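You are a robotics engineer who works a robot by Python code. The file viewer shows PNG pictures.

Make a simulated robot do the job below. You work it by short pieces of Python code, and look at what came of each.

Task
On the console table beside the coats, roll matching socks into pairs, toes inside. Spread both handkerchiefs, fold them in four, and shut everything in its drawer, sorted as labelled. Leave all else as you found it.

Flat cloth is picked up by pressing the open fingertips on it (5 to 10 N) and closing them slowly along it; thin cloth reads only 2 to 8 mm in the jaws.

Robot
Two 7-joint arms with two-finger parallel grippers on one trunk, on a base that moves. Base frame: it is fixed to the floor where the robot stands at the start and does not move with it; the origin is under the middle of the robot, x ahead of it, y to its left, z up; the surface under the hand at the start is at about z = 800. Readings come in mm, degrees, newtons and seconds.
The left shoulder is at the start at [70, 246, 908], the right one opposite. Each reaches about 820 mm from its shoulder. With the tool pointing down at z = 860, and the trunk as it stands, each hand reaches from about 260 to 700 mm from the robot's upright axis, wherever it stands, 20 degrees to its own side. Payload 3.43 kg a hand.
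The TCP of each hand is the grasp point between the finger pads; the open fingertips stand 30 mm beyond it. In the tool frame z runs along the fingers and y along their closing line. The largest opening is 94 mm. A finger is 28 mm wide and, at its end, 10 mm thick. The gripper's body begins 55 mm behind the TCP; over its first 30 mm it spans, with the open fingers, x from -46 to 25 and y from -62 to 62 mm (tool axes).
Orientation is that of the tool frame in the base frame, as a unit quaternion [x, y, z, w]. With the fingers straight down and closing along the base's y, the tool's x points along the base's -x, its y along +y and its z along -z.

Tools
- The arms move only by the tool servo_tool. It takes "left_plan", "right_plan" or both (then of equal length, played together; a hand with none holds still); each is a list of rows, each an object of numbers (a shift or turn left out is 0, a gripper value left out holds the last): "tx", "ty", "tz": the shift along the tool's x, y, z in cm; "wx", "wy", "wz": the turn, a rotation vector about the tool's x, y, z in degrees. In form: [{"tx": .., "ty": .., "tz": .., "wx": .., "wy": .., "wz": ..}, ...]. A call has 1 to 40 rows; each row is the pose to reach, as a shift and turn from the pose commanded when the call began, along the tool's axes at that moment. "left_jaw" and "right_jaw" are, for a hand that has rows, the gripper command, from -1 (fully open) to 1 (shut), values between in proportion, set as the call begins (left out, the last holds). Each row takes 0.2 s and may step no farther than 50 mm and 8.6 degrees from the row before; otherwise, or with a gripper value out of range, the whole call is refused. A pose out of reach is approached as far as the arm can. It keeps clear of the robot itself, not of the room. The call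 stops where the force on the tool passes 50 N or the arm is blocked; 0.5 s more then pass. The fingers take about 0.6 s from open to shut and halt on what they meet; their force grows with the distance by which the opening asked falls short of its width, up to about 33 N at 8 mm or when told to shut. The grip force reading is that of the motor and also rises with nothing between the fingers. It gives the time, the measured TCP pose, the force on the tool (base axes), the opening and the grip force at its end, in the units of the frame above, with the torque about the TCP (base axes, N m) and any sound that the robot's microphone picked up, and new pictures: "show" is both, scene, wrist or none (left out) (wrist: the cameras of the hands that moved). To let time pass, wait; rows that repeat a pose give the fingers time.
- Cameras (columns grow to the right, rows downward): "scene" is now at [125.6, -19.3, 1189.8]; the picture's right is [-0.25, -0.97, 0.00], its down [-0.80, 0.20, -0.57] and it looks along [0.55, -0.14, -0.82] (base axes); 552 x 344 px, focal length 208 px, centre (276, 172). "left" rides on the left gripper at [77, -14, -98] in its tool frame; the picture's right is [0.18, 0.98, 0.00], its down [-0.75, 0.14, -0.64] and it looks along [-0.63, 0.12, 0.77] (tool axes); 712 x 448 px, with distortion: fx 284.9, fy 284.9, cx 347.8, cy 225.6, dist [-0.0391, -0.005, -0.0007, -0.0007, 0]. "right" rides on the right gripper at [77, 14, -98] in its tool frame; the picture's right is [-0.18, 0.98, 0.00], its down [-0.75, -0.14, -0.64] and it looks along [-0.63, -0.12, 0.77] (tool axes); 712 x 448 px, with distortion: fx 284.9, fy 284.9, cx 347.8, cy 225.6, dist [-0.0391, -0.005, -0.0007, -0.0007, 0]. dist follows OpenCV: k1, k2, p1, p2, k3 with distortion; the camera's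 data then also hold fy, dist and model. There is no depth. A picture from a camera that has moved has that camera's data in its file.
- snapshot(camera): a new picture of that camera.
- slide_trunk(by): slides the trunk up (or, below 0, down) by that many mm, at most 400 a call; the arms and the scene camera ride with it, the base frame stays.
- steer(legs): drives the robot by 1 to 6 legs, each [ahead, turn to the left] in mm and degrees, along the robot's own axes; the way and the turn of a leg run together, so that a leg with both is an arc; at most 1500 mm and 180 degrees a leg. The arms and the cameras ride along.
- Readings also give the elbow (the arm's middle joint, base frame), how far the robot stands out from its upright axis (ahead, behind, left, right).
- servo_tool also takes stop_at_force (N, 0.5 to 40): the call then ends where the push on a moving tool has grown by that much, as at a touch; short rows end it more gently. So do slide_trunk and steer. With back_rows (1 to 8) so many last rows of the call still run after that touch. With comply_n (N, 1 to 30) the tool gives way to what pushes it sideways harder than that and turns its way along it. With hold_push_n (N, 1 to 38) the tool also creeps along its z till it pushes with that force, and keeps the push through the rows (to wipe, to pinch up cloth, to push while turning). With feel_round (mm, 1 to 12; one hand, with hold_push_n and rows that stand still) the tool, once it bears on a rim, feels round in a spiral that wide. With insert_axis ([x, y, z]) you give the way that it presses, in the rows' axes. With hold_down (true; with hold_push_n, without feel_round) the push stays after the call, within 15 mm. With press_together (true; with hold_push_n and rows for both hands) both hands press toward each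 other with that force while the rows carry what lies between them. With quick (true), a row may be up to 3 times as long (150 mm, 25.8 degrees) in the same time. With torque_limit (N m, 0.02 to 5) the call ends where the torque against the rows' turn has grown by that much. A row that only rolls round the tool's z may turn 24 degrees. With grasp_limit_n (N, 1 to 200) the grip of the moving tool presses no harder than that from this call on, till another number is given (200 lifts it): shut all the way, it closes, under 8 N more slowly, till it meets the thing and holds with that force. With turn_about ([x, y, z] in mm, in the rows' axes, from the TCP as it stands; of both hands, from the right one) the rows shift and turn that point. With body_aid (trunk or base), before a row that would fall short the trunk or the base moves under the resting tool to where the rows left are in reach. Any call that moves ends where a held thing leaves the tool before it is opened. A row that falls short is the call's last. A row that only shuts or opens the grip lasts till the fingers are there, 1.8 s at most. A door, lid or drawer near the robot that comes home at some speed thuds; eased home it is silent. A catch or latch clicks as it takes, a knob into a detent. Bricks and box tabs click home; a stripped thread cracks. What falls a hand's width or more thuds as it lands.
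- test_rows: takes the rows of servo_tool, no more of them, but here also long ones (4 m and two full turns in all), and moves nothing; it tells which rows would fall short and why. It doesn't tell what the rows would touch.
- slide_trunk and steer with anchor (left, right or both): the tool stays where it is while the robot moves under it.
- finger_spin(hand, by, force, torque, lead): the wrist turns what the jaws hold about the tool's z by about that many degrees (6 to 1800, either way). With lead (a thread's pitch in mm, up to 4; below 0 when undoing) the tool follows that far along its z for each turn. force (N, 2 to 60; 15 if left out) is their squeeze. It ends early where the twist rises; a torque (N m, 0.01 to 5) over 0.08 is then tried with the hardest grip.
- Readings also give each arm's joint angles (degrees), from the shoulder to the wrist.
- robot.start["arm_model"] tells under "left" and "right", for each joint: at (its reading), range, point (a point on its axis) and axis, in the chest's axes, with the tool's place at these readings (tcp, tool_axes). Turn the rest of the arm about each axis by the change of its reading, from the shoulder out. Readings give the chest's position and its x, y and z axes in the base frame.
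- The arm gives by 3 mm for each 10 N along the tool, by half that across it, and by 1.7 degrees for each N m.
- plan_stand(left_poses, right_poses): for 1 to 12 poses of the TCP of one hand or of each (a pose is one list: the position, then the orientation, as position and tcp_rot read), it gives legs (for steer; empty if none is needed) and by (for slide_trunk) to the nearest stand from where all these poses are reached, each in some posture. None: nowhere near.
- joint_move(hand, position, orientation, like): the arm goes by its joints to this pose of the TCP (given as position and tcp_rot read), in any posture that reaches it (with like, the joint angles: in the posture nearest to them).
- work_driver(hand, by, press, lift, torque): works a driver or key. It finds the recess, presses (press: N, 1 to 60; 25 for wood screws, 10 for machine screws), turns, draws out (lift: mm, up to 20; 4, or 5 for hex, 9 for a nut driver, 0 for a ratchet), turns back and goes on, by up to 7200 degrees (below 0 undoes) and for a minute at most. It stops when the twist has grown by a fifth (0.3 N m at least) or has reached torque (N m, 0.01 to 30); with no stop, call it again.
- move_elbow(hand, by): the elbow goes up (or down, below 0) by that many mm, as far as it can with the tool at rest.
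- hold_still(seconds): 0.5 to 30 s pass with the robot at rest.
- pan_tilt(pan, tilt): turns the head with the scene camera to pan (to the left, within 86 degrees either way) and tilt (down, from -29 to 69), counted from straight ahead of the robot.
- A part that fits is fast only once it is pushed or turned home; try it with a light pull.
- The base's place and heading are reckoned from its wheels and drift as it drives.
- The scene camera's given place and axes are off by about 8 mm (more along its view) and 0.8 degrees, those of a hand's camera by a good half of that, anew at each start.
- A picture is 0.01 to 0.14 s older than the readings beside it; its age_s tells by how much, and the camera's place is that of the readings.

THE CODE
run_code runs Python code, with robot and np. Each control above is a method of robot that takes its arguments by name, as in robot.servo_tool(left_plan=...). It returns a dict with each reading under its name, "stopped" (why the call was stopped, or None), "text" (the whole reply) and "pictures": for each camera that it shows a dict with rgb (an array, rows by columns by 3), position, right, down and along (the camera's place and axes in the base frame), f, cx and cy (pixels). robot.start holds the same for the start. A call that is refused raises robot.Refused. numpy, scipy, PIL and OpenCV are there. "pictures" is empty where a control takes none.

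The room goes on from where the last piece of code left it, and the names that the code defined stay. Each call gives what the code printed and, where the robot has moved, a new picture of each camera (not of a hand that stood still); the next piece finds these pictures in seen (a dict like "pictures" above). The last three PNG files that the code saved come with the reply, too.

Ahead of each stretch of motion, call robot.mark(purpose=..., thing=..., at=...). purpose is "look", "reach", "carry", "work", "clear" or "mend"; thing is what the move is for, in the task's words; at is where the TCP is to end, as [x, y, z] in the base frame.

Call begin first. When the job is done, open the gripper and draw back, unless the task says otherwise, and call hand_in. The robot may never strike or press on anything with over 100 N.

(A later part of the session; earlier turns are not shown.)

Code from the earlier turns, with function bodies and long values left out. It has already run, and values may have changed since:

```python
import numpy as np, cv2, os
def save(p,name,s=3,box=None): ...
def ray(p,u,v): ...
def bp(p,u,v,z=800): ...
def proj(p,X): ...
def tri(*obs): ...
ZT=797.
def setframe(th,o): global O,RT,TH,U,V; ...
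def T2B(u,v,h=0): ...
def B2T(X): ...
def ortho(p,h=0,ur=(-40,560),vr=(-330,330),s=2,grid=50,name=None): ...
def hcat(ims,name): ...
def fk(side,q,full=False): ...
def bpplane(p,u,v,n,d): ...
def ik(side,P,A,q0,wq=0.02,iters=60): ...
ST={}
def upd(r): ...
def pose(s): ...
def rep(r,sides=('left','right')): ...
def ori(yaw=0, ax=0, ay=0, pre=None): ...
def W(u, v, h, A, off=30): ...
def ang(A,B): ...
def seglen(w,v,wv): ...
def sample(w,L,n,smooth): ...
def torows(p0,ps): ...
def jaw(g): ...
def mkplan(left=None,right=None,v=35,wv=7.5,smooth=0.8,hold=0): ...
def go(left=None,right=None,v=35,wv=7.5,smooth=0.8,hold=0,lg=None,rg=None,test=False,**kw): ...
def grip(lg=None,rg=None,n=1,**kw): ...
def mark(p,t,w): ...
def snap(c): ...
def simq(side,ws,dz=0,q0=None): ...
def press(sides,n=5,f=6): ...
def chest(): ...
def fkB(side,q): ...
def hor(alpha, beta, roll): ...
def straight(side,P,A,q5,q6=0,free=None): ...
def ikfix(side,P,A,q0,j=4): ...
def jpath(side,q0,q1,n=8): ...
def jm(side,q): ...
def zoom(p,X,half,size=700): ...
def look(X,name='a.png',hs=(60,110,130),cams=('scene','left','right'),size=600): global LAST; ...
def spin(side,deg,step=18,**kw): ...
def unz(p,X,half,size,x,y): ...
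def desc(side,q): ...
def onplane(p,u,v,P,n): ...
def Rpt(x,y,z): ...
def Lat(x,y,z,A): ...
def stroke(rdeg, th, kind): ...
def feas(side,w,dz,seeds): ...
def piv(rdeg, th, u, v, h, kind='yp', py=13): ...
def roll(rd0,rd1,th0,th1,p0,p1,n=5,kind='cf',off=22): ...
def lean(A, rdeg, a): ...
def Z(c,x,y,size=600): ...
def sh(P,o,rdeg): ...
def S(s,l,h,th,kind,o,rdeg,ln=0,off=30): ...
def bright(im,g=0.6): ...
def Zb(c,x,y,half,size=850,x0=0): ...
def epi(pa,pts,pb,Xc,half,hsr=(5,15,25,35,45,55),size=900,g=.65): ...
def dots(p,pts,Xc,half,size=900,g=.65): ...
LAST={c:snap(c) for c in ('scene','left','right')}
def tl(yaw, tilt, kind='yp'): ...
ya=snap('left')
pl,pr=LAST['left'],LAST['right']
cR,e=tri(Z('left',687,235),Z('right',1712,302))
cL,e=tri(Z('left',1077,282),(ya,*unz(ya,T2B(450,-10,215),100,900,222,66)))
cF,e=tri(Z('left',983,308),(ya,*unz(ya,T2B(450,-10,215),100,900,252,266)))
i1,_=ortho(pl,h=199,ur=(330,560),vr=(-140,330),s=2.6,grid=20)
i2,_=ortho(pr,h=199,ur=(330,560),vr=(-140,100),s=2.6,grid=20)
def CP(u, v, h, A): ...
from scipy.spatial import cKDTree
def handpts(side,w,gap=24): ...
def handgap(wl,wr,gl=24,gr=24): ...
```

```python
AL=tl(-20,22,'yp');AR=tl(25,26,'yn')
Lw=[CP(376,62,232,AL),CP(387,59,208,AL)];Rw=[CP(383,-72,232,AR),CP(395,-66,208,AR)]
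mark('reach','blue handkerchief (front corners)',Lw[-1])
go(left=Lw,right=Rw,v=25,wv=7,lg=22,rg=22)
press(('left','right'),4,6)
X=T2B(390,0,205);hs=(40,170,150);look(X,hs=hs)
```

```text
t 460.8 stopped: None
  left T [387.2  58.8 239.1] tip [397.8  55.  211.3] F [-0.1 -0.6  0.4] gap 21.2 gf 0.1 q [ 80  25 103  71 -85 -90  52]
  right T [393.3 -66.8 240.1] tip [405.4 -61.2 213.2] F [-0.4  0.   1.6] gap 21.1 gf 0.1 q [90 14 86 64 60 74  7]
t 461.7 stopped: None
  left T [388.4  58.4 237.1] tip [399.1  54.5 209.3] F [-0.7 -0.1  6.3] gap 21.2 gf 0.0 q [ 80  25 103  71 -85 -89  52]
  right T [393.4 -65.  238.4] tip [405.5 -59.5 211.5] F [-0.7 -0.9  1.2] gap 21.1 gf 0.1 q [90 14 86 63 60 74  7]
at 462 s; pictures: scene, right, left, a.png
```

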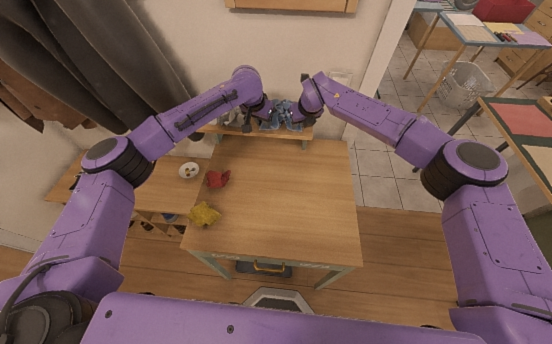

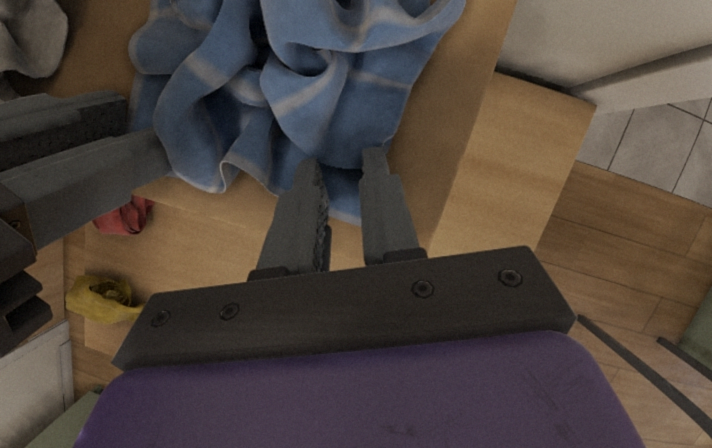

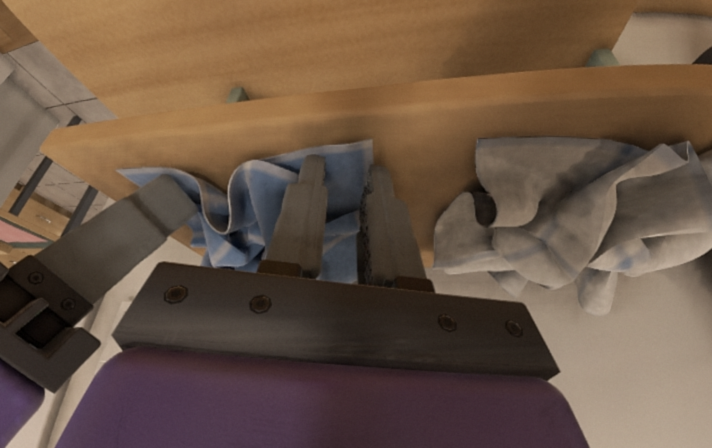

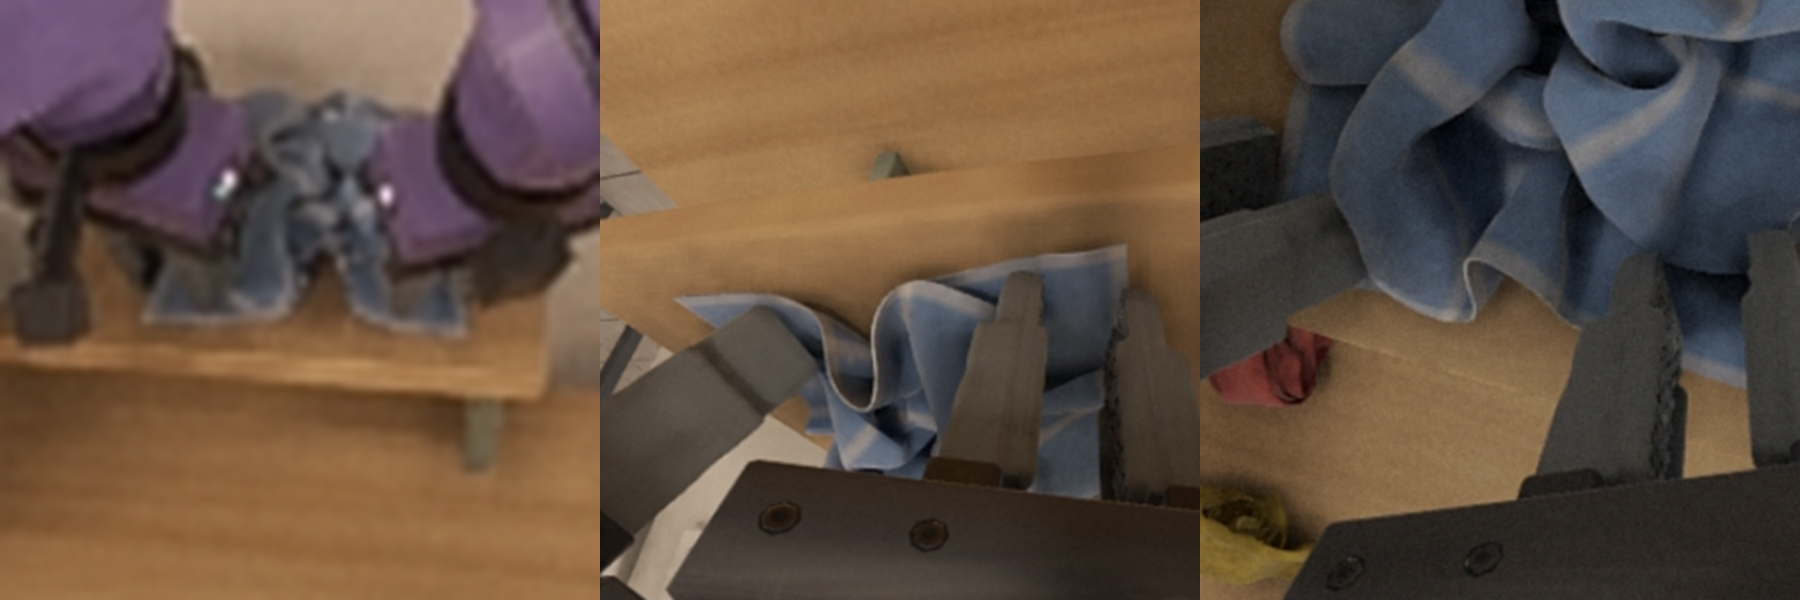

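```python
grip(lg=0,rg=0,n=5,hold_push_n=6,grasp_limit_n=15)
look(X,hs=hs)
```

```text
t 464.1 stopped: None
  left T [388.6  57.7 237.2] tip [399.4  53.8 209.5] F [ 0.2 -1.1  6.3] gap 2.0 gf 17.2 q [ 80  25 103  71 -85 -89  52]
  right T [394.3 -65.4 237.5] tip [406.3 -59.8 210.6] F [-0.9 -0.1  6. ] gap 0.0 gf 26.3 q [90 13 86 62 60 74  6]
at 464 s; pictures: scene, right, left, a.png
```

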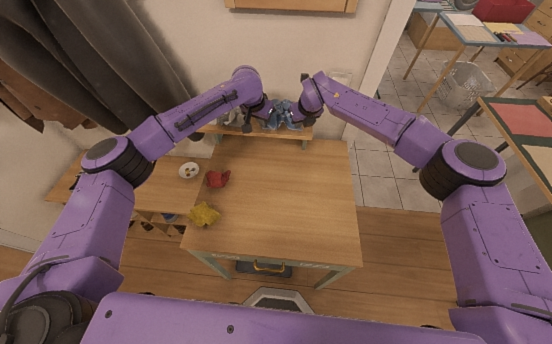

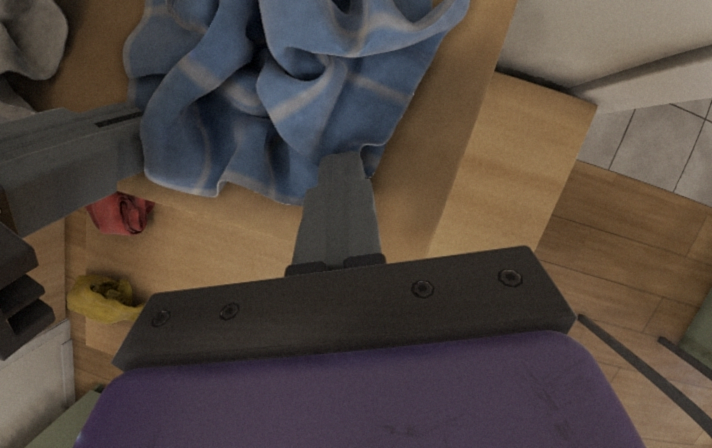

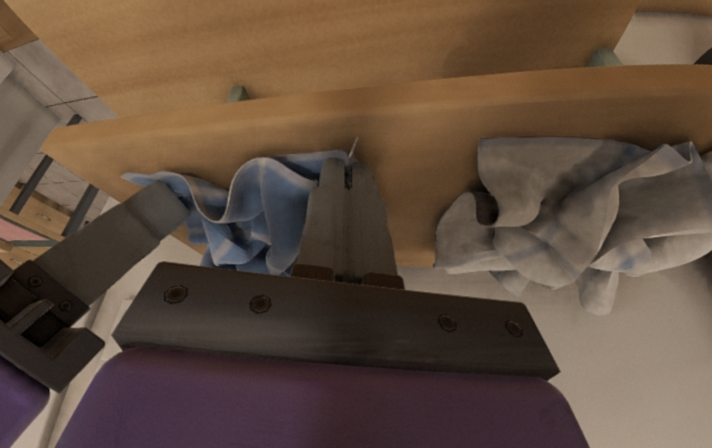

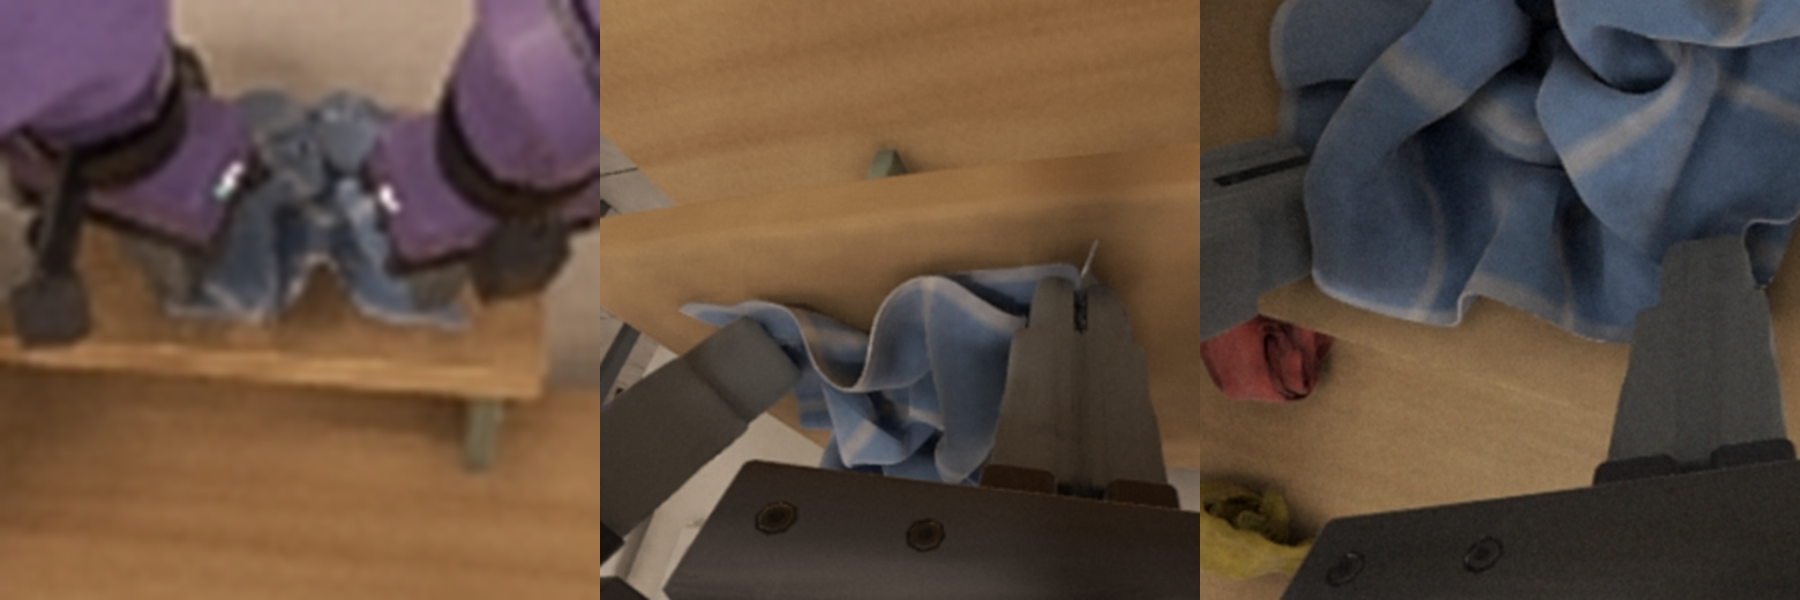

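```python
print(B2T(bp(*Z('left',680,308),ZT+206)),B2T(bp(*Z('scene',470,322),ZT+206)))
mark('mend','blue handkerchief (right corner)',CP(395,-65,206,AR))
go(right=[CP(390,-67,214,AR)],v=12)
go(right=[CP(393,-65,212,AR),CP(394,-65,206.5,AR)],v=6,rg=24)
press(('right',),5,7)
look(X,hs=hs)
```

```text
[384.9 -78.1 206. ] [385.  -77.5 206. ]
t 465.6 stopped: None
  right T [389.1 -67.9 243. ] tip [401.1 -62.4 216.1] F [0.4 0.  0.5] gap 0.0 gf 26.3 q [91 15 86 65 60 74  7]
t 466.6 stopped: None
  right T [393.  -65.4 237.6] tip [404.9 -59.8 210.7] F [-0.6  0.1  2. ] gap 23.9 gf 0.3 q [90 14 86 63 60 74  7]
t 467.8 stopped: None
  right T [393.1 -65.4 237.4] tip [405.1 -59.8 210.5] F [-1.5 -0.   7.2] gap 23.9 gf 0.1 q [90 14 86 63 60 74  6]
at 468 s; pictures: scene, right, a.png
```

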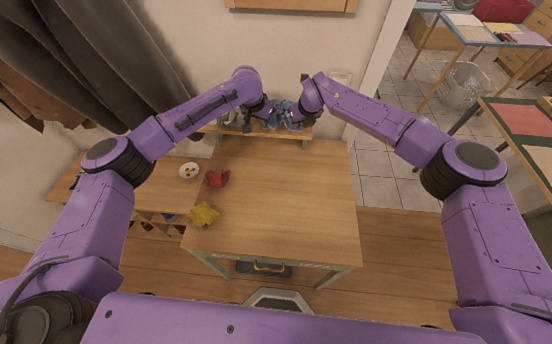

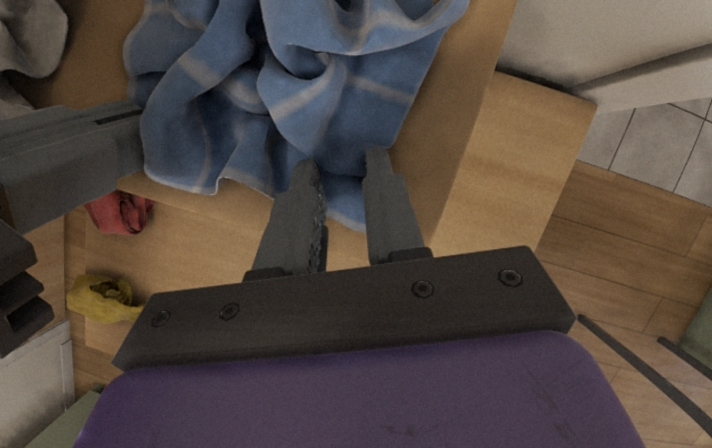

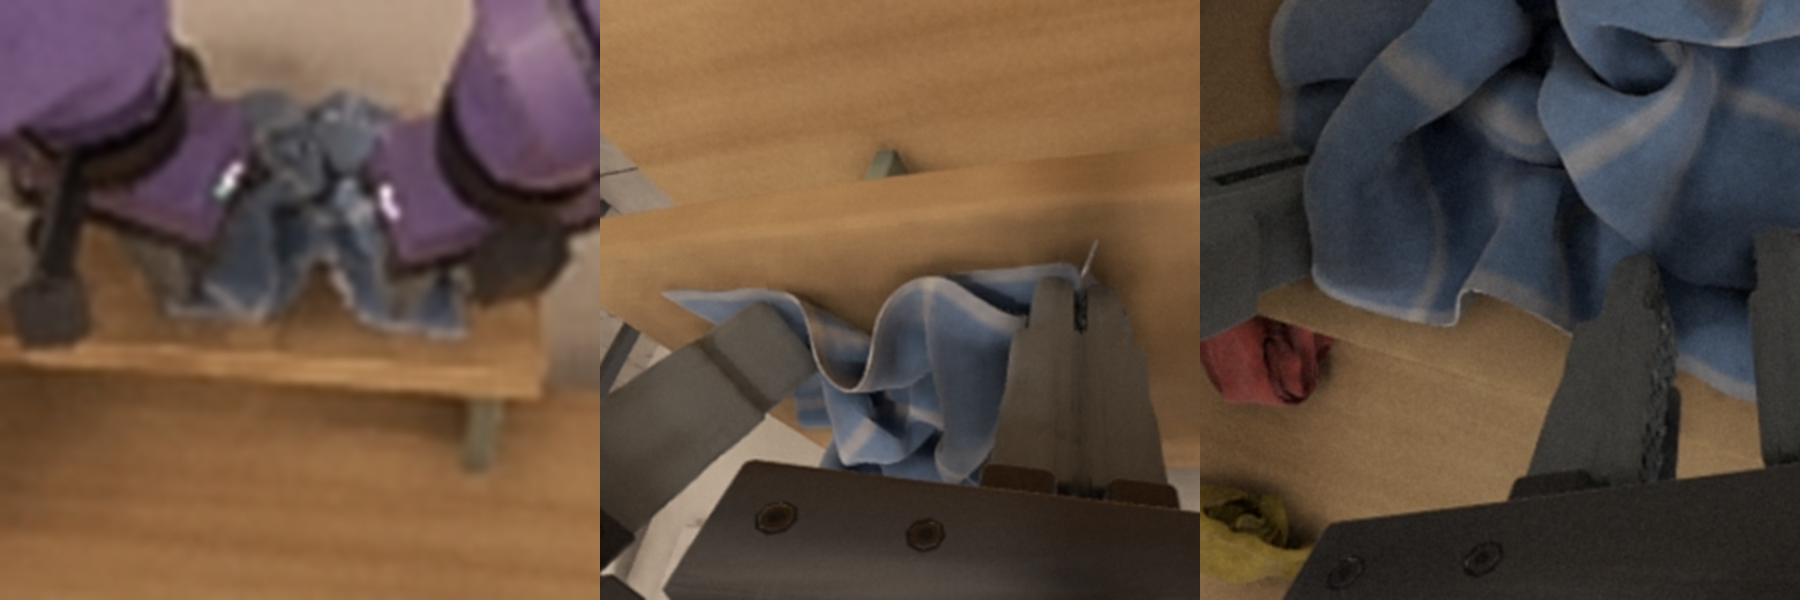

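```python
grip(rg=0,n=5,hold_push_n=7,grasp_limit_n=15)
look(X,hs=hs)
```

```text
t 470.2 stopped: None
  right T [393.4 -64.7 237.5] tip [405.4 -59.  210.6] F [ 0.  -0.1  7.5] gap 1.6 gf 16.6 q [90 14 86 62 60 73  6]
at 470 s; pictures: scene, right, a.png
```

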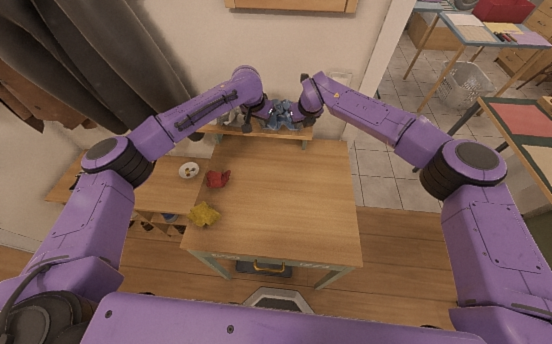

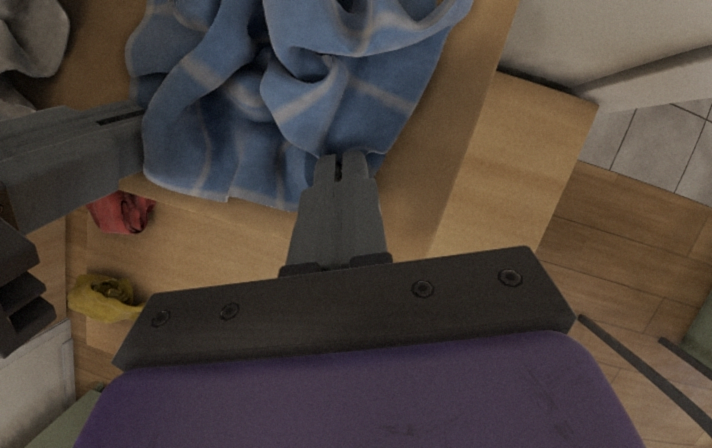

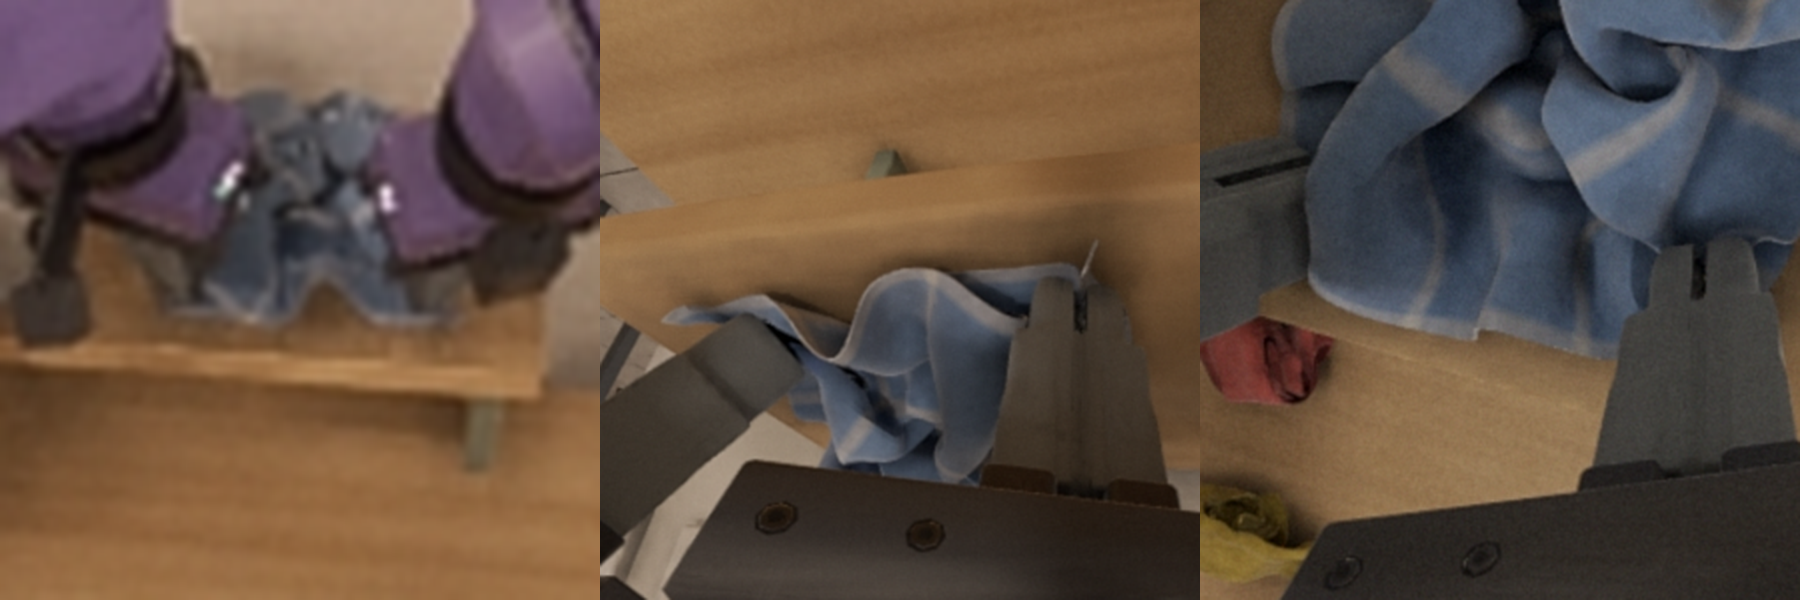

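```python
Lw=[CP(378,56,250,tl(-16,22,'yp')),CP(350,30,350,tl(-8,22,'yp')),CP(312,-15,440,tl(0,22,'yp'))]
Rw=[CP(384,-80,250,tl(20,26,'yn')),CP(352,-145,350,tl(10,24,'yn')),CP(312,-220,440,tl(0,22,'yn'))]
r=go(left=Lw,right=Rw,test=True)
if 'every row' in r['text']:
    mark('carry','blue handkerchief (lift and open)',Lw[-1])
    go(left=Lw,right=Rw,v=28,wv=6)
    X=T2B(312,-118,330);hs=(110,220,220);look(X,hs=hs)
```

```text
10 rows: every row is in reach
t 474.2 stopped: None
  left T [314.3 -15.7 467.4] tip [325.4 -15.6 439.5] F [-0.1  0.5 -0.1] gap 1.8 gf 16.9 q [ 108   14  100   70  -55 -121   97]
  right T [ 312.8 -218.7  469.4] tip [ 324.  -218.8  441.6] F [1.3 0.3 0.1] gap 1.6 gf 16.5 q [120  36  83  83  62 108  12]
    left off by 4.5 mm 0.3 deg
at 474 s; pictures: scene, right, left, a.png
```

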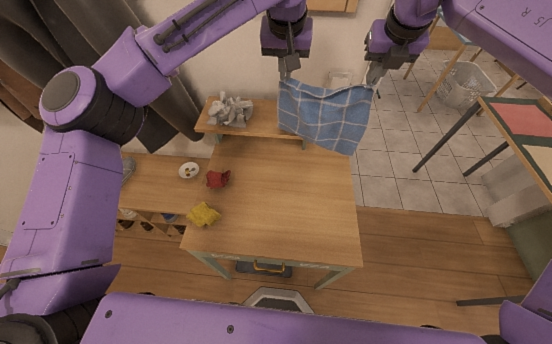

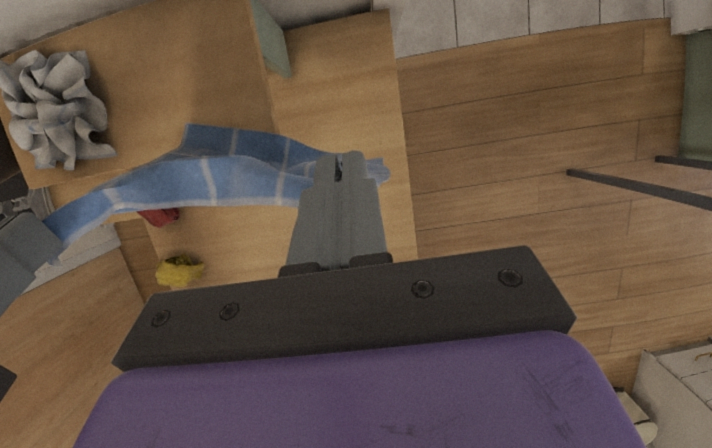

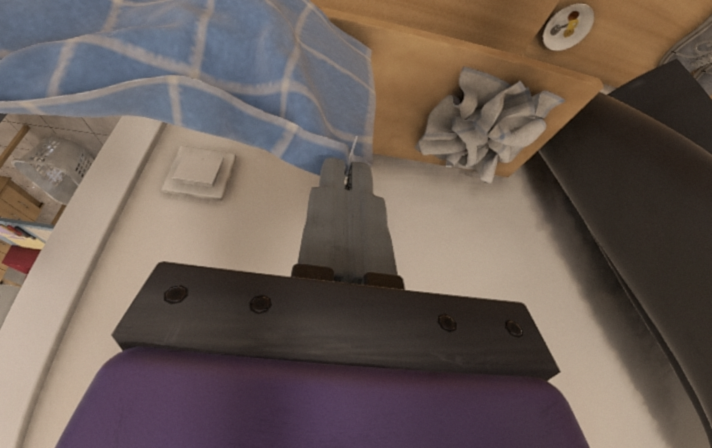

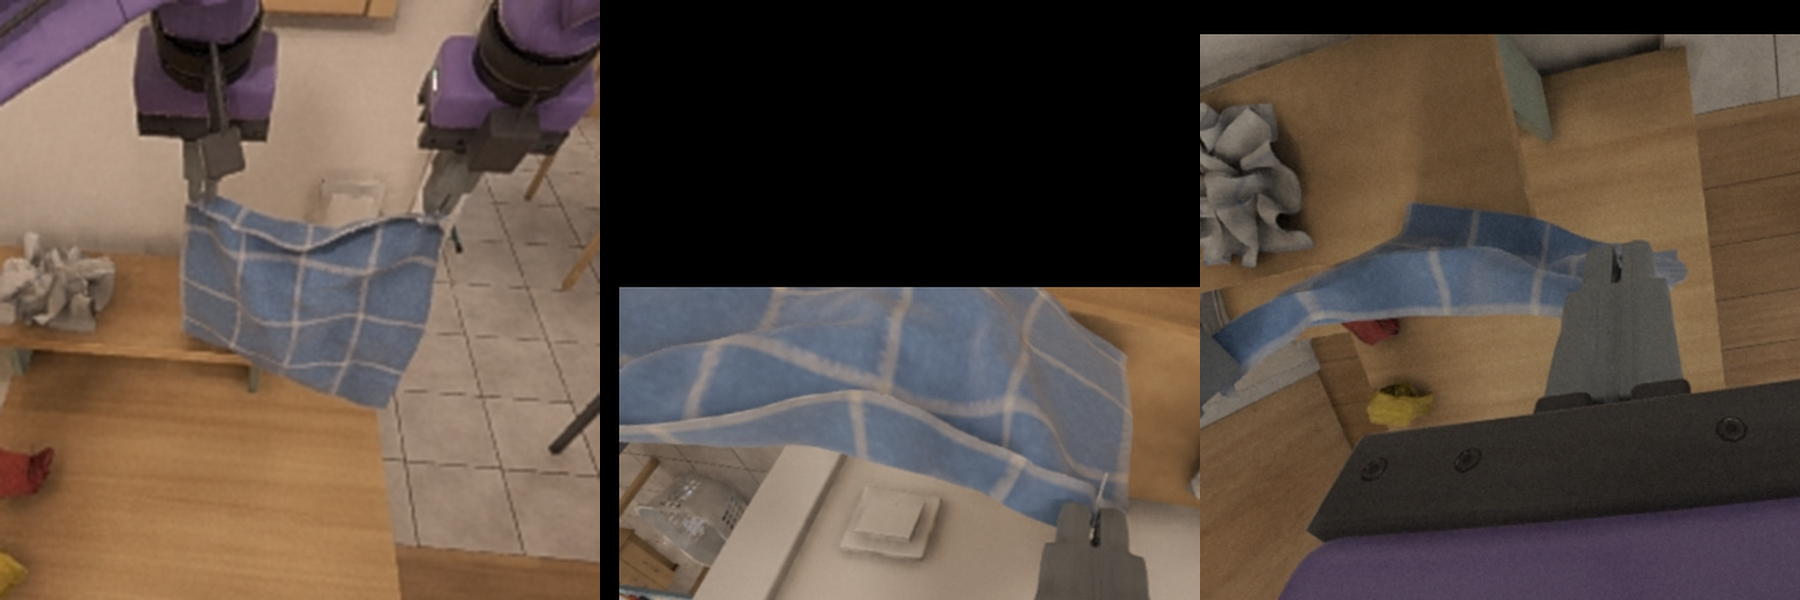

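```python
bl,e=tri(Z('scene',186,328),Z('right',1412,204));print('bl',B2T(bl),e)
br,e=tri(Z('scene',391,408),Z('right',1677,252));print('br',B2T(br),e,np.linalg.norm(bl-br))
top=[]
for nm,obs in (('s1',[Z('scene',243,215),Z('left',1020,464),Z('right',1303,307)]),('s2',[Z('scene',308,250),Z('left',856,395),Z('right',1447,312)]),('s3',[Z('scene',380,218),Z('left',665,430)])):
    P,e=tri(*obs);top.append(P);print(nm,B2T(P),np.round(e,1))
PL=pose('left')[0]+30*pose('left')[1][:,2];PR=pose('right')[0]+30*pose('right')[1][:,2]
pts=[PL]+top+[PR];print([round(np.linalg.norm(a-b)) for a,b in zip(pts[:-1],pts[1:])])
```

```text
bl [401.9   5.  199.4] [0.696696504847877, 0.696696504848032]
br [ 307.7 -249.6  181.7] [1.842646776385937, 1.8426467763858572] 272.0567158482432
s1 [334.3 -48.6 406.1] [2.5 4.3 4.7]
s2 [ 318.  -114.6  390. ] [4.1 3.6 2.2]
s3 [ 315.3 -169.9  426.1] [2.6 2.6]
[48, 70, 66, 52]
at 474 s; pictures: none, as the robot has not moved
```

```python
def two(u,h,vc,span,yaw=0,tilt=22):
    return CP(u,vc+span/2,h,tl(-yaw,tilt,'yp')),CP(u,vc-span/2,h,tl(yaw,tilt+2,'yn'))
ws=[two(235,440,-128,218),two(255,385,-136,224),two(305,300,-140,224)]
Lw,Rw=[w[0] for w in ws],[w[1] for w in ws]
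r=go(left=Lw,right=Rw,test=True)
if 'every row' in r['text']:
    mark('carry','blue handkerchief (to the table)',Lw[-1])
    go(left=Lw,right=Rw,v=28,wv=6)
    X=T2B(305,-140,180);hs=(110,220,220);look(X,hs=hs)
```

```text
9 rows: every row is in reach
t 476.8 stopped: None
  left T [305.9 -28.  331.8] tip [317.  -28.  303.9] F [ 0.1 -0.1  0.7] gap 2.0 gf 16.3 q [  95   18   96   84  -71 -108  100]
  right T [ 304.5 -252.6  331.1] tip [ 316.7 -252.7  303.7] F [0.8 0.2 1.1] gap 1.6 gf 15.9 q [107  49  80 100  56  91  26]
at 479 s; pictures: scene, right, left, a.png
```

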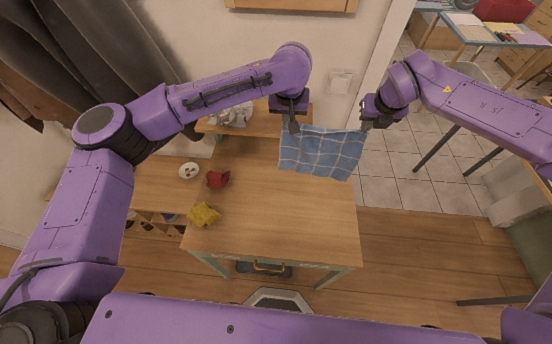

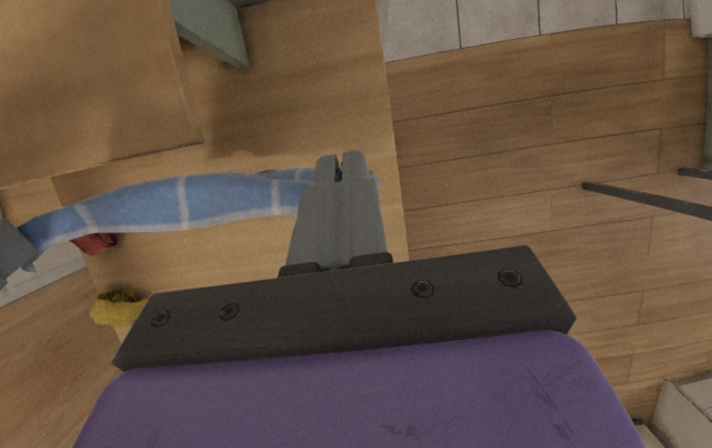

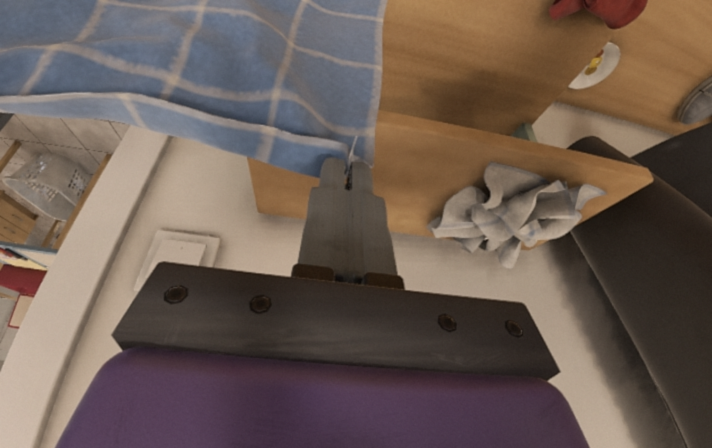

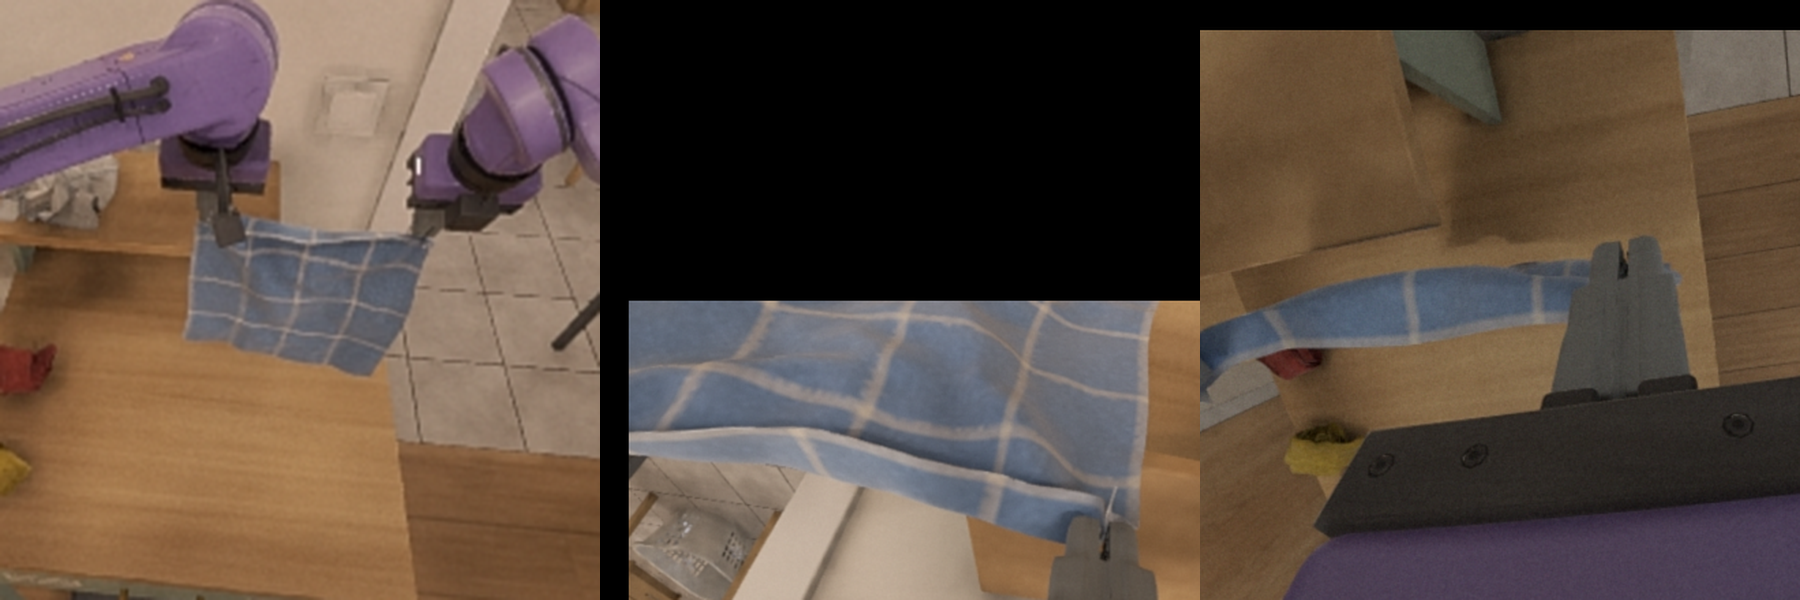

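```python
ws=[two(303,268,-140,226),two(270,228,-140,226),two(160,118,-140,228,4),two(80,38,-140,228,8,20),two(56,14,-140,229,10,20),two(44,8,-140,229,10,20)]
Lw,Rw=[w[0] for w in ws],[w[1] for w in ws]
r=go(left=Lw,right=Rw,test=True)
if 'every row' in r['text']:
    mark('work','blue handkerchief (spread)',Lw[-1])
    go(left=Lw,right=Rw,v=24,wv=6)
    LAST={c:snap(c) for c in ('scene','left','right')}
    ims=[ortho(LAST[c],h=5,ur=(-10,370),vr=(-320,50),s=1.6,grid=50)[0] for c in ('scene','left','right')]
    hcat(ims,'b.png')
```

```text
13 rows: every row is in reach
t 482.9 stopped: None
  left T [ 45.8 -26.1  38.8] tip [ 56.  -27.9  10.6] F [-0.2 -0.6  0.9] gap 2.0 gf 17.0 q [  66   26   68  122 -118  -94  127]
  right T [  45.2 -255.5   38.8] tip [  56.4 -253.6   11. ] F [ 0.5 -0.2  1.5] gap 1.6 gf 16.1 q [ 73  69  57 137   2  69  63]
at 483 s; pictures: scene, right, left, b.png
```

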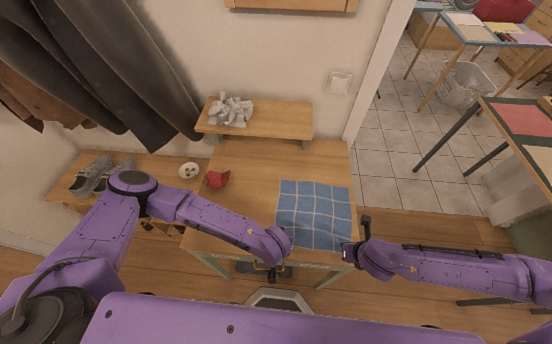

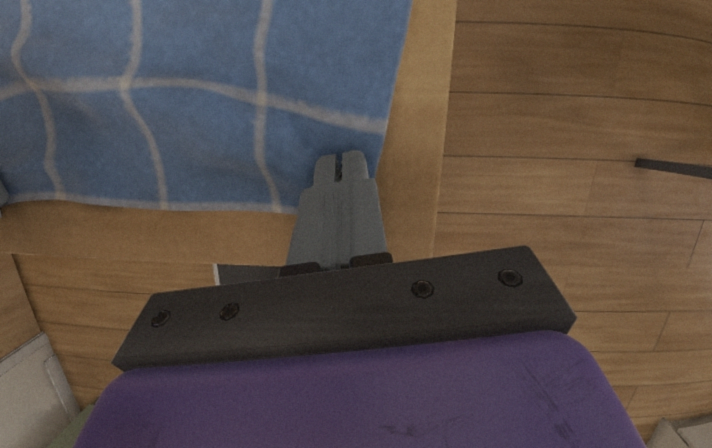

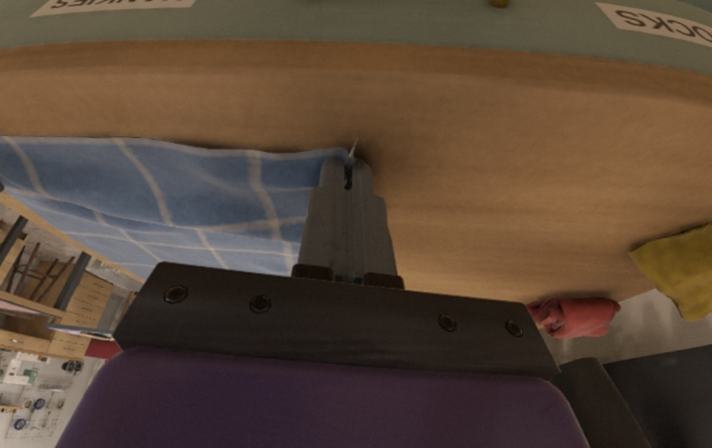

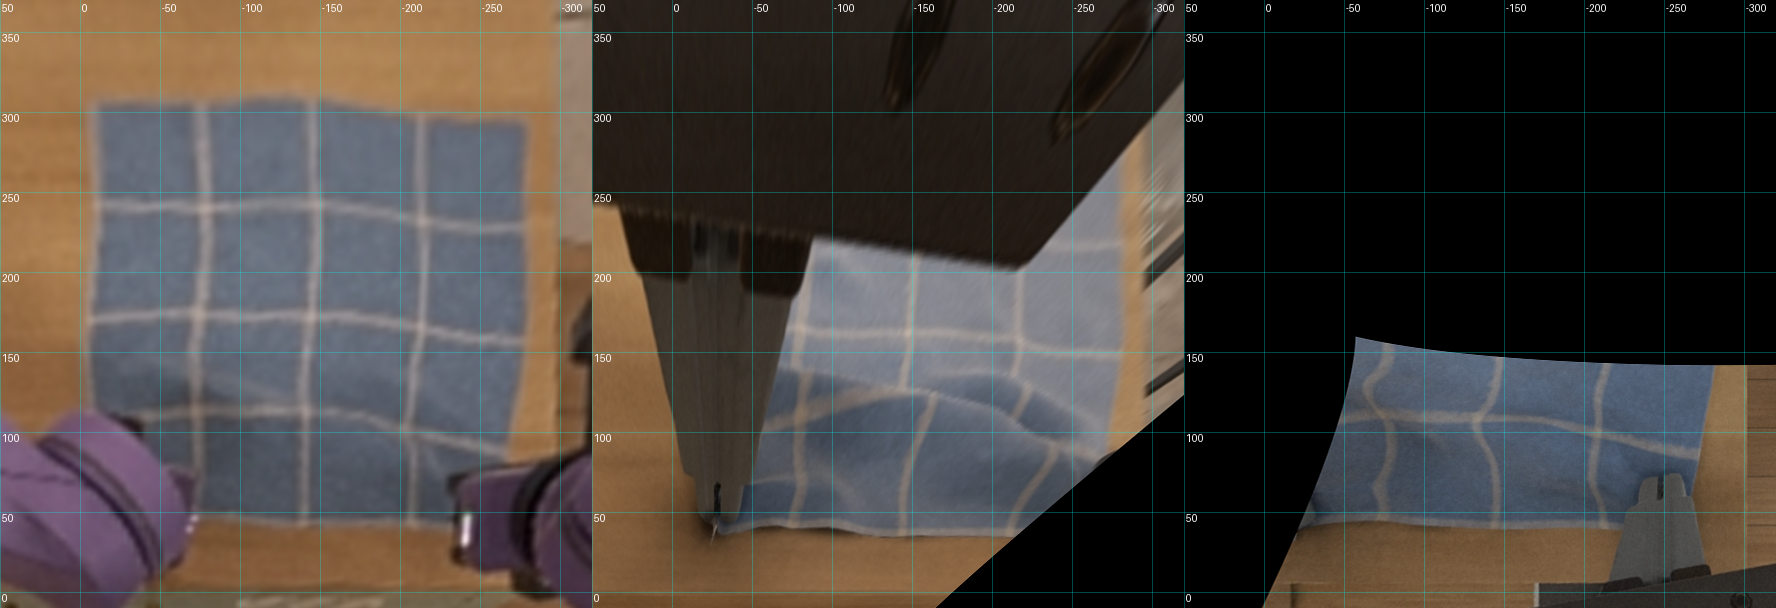

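```python
w=two(36,7,-140,232,10,20)
go(left=[w[0]],right=[w[1]],v=8)
mark('clear','blue handkerchief (near corners)',w[0])
w=two(35,9,-140,236,10,20)
go(left=[w[0]],right=[w[1]],v=8,lg=22,rg=22)
w=two(36,45,-140,240,10,16)
Lw=[w[0],W(170,-20,85,stroke(40,0,'yp')),W(285,-22,52,stroke(0,0,'yp'))]
Rw=[w[1],W(165,-262,85,stroke(48,0,'yn')),W(275,-264,52,stroke(0,0,'yn'))]
r=go(left=Lw,right=Rw,test=True)
if 'every row' in r['text']:
    mark('reach','blue handkerchief (far corners)',Lw[-1])
    go(left=Lw,right=Rw,v=35,wv=8)
    LAST={c:snap(c) for c in ('scene','left','right')}
    ims=[ortho(LAST[c],h=4.5,ur=(-10,370),vr=(-320,50),s=1.6,grid=50)[0] for c in ('scene','left','right')]
    hcat(ims,'b.png')
```

```text
t 484.3 stopped: None
  left T [ 37.4 -24.2  38.5] tip [ 47.6 -26.   10.3] F [ 0.5 -0.4 -0.1] gap 2.0 gf 16.9 q [  66   26   68  123 -119  -95  128]
  right T [  36.1 -255.8   38.7] tip [  47.1 -253.7   10.9] F [0.7 0.2 0.5] gap 1.6 gf 16.2 q [ 72  70  56 138   1  69  63]
t 485.2 stopped: None
  left T [ 36.3 -22.4  39.9] tip [ 46.2 -24.2  11.7] F [ 0.  -0.3  0. ] gap 22.0 gf 0.0 q [  66   27   68  123 -118  -95  128]
  right T [  35.2 -257.6   39.9] tip [  46.2 -255.7   12.1] F [0.5 0.1 0.1] gap 21.6 gf 0.1 q [ 73  70  56 139   1  70  63]
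17 rows: every row is in reach
t 489.1 stopped: None
  left T [284.7 -21.4  82.5] tip [284.8 -21.4  52.5] F [-0.3 -0.3  0.4] gap 22.0 gf 0.1 q [ 72  11  90  63 -76 -95  -8]
  right T [ 275.  -265.2   82.2] tip [ 275.  -265.    52.2] F [0.2 0.3 0.3] gap 21.6 gf 0.2 q [ 76  41  83  81  57  87 107]
at 489 s; pictures: scene, right, left, b.png
```

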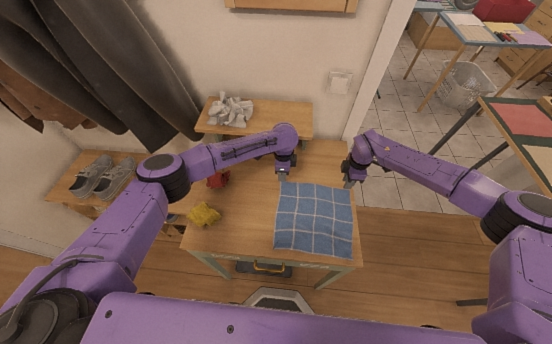

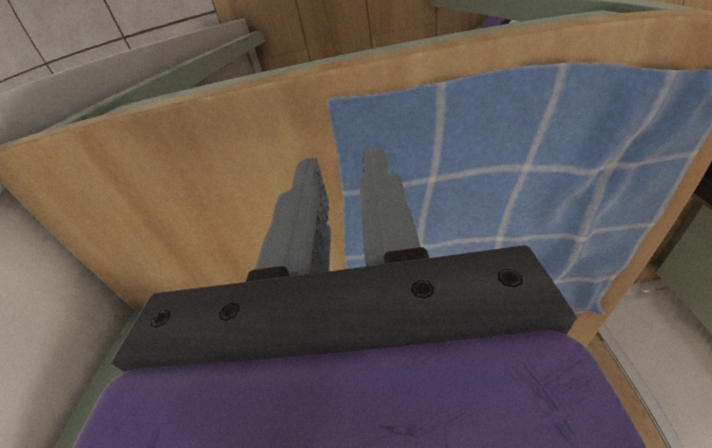

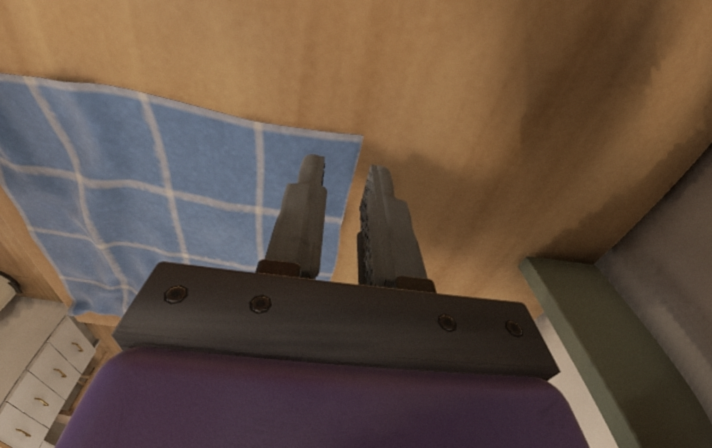

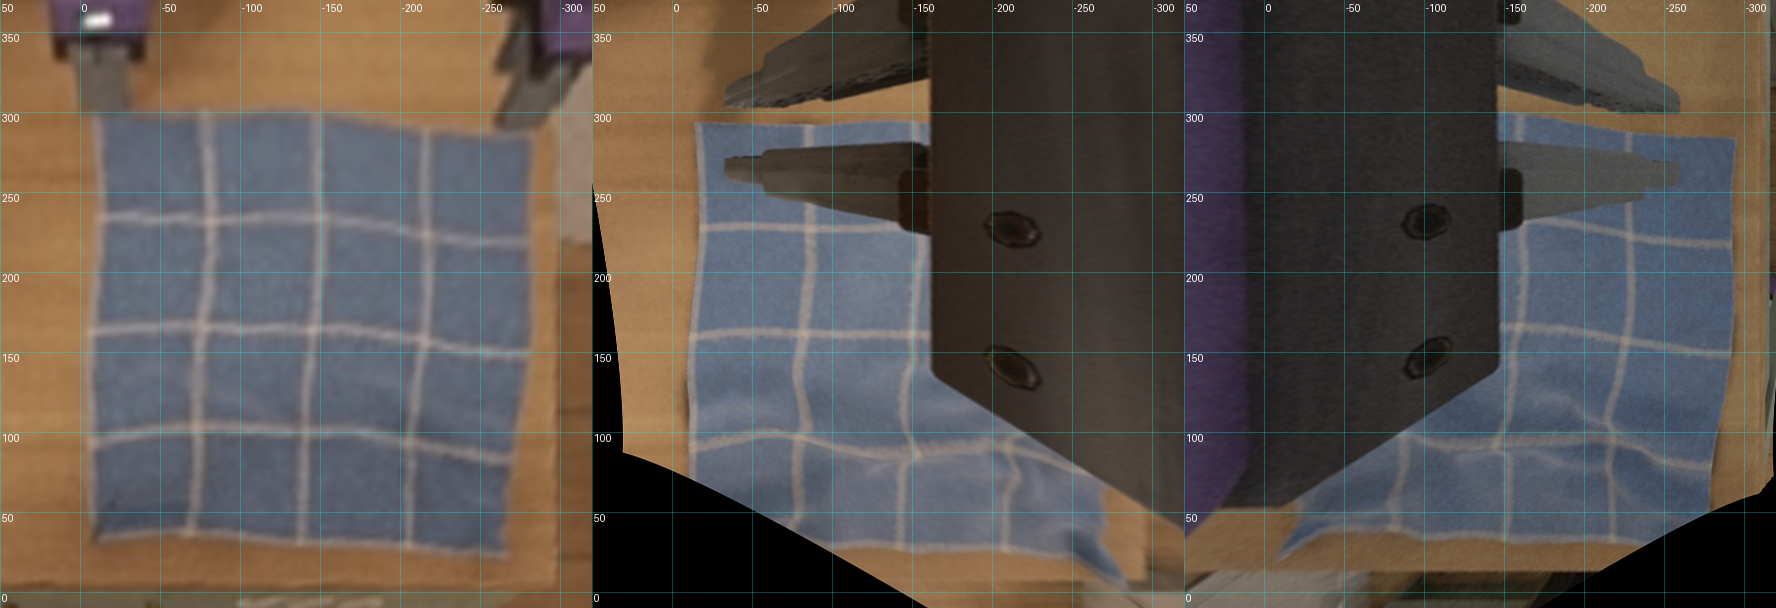

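```python
def pinch(sides,shift=0,f=7,n=4):
    # press, then close under the press while shifting along the tool's y (mm per side, dict)
    for k in range(3):
        press(sides,3,f)
        if all(abs(ST[s+'_contact_force'][2])>f-2.5 for s in sides):break
    a={}
    for s in sides:
        d=shift[s] if isinstance(shift,dict) else shift
        a[s+'_plan']=[{'ty':d/10*x} for x in [0.5,1]+[1]*(n-2)];a[s+'_jaw']=1.0
    return rep(robot.servo_tool(**a,hold_push_n=f,grasp_limit_n=15),sides)
AL=stroke(-1,0,'yp');AR=stroke(-3,0,'yn')
Lw=[W(282,-29,25,AL),W(282,-30,6,AL)];Rw=[W(274,-273,25,AR),W(274,-275,6,AR)]
mark('reach','blue handkerchief (far corners)',Lw[-1])
go(left=Lw,right=Rw,v=20)
sg={s:float(np.sign(pose(s)[1][:,1]@U)) for s in ('left','right')}
pinch(('left','right'),{s:-9*sg[s] for s in sg})
X=T2B(270,-150,5)
LAST={c:snap(c) for c in ('scene','left','right')}
hcat([bright(zoom(LAST['left'],pose('left')[0],110,600),.8),bright(zoom(LAST['right'],pose('right')[0],110,600),.8)],'a.png')
```

```text
t 490.5 stopped: None
  left T [282.  -30.7  35.9] tip [282.1 -30.5   5.9] F [-0.7  0.4  0.3] gap 22.0 gf 0.2 q [ 68   6  89  55 -80 -90 -13]
  right T [ 274.  -275.2   35.9] tip [ 274.1 -275.4    5.9] F [ 0.9  0.2 -0.2] gap 21.6 gf 0.1 q [ 72  39  83  77  56  82 110]
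t 491.4 stopped: None
  left T [282.  -30.5  34.2] tip [282.1 -30.4   4.2] F [1.2 0.8 9.9] gap 21.8 gf 0.2 q [ 68   6  89  54 -81 -89 -14]
  right T [ 274.1 -275.4   34.4] tip [ 274.2 -275.5    4.4] F [ 0.4 -0.9  9.2] gap 21.6 gf 0.0 q [ 71  38  83  76  56  81 110]
t 493.3 stopped: None
  left T [273.5 -30.4  34.2] tip [273.6 -30.3   4.2] F [0.6 0.2 5.9] gap 1.8 gf 17.1 q [ 68   8  88  58 -80 -89 -11]
  right T [ 265.3 -273.8   34.5] tip [ 265.5 -273.9    4.5] F [ 2.2 -0.9  7.3] gap 0.0 gf 20.1 q [ 71  40  83  79  56  81 112]
at 493 s; pictures: scene, right, left, a.png
```

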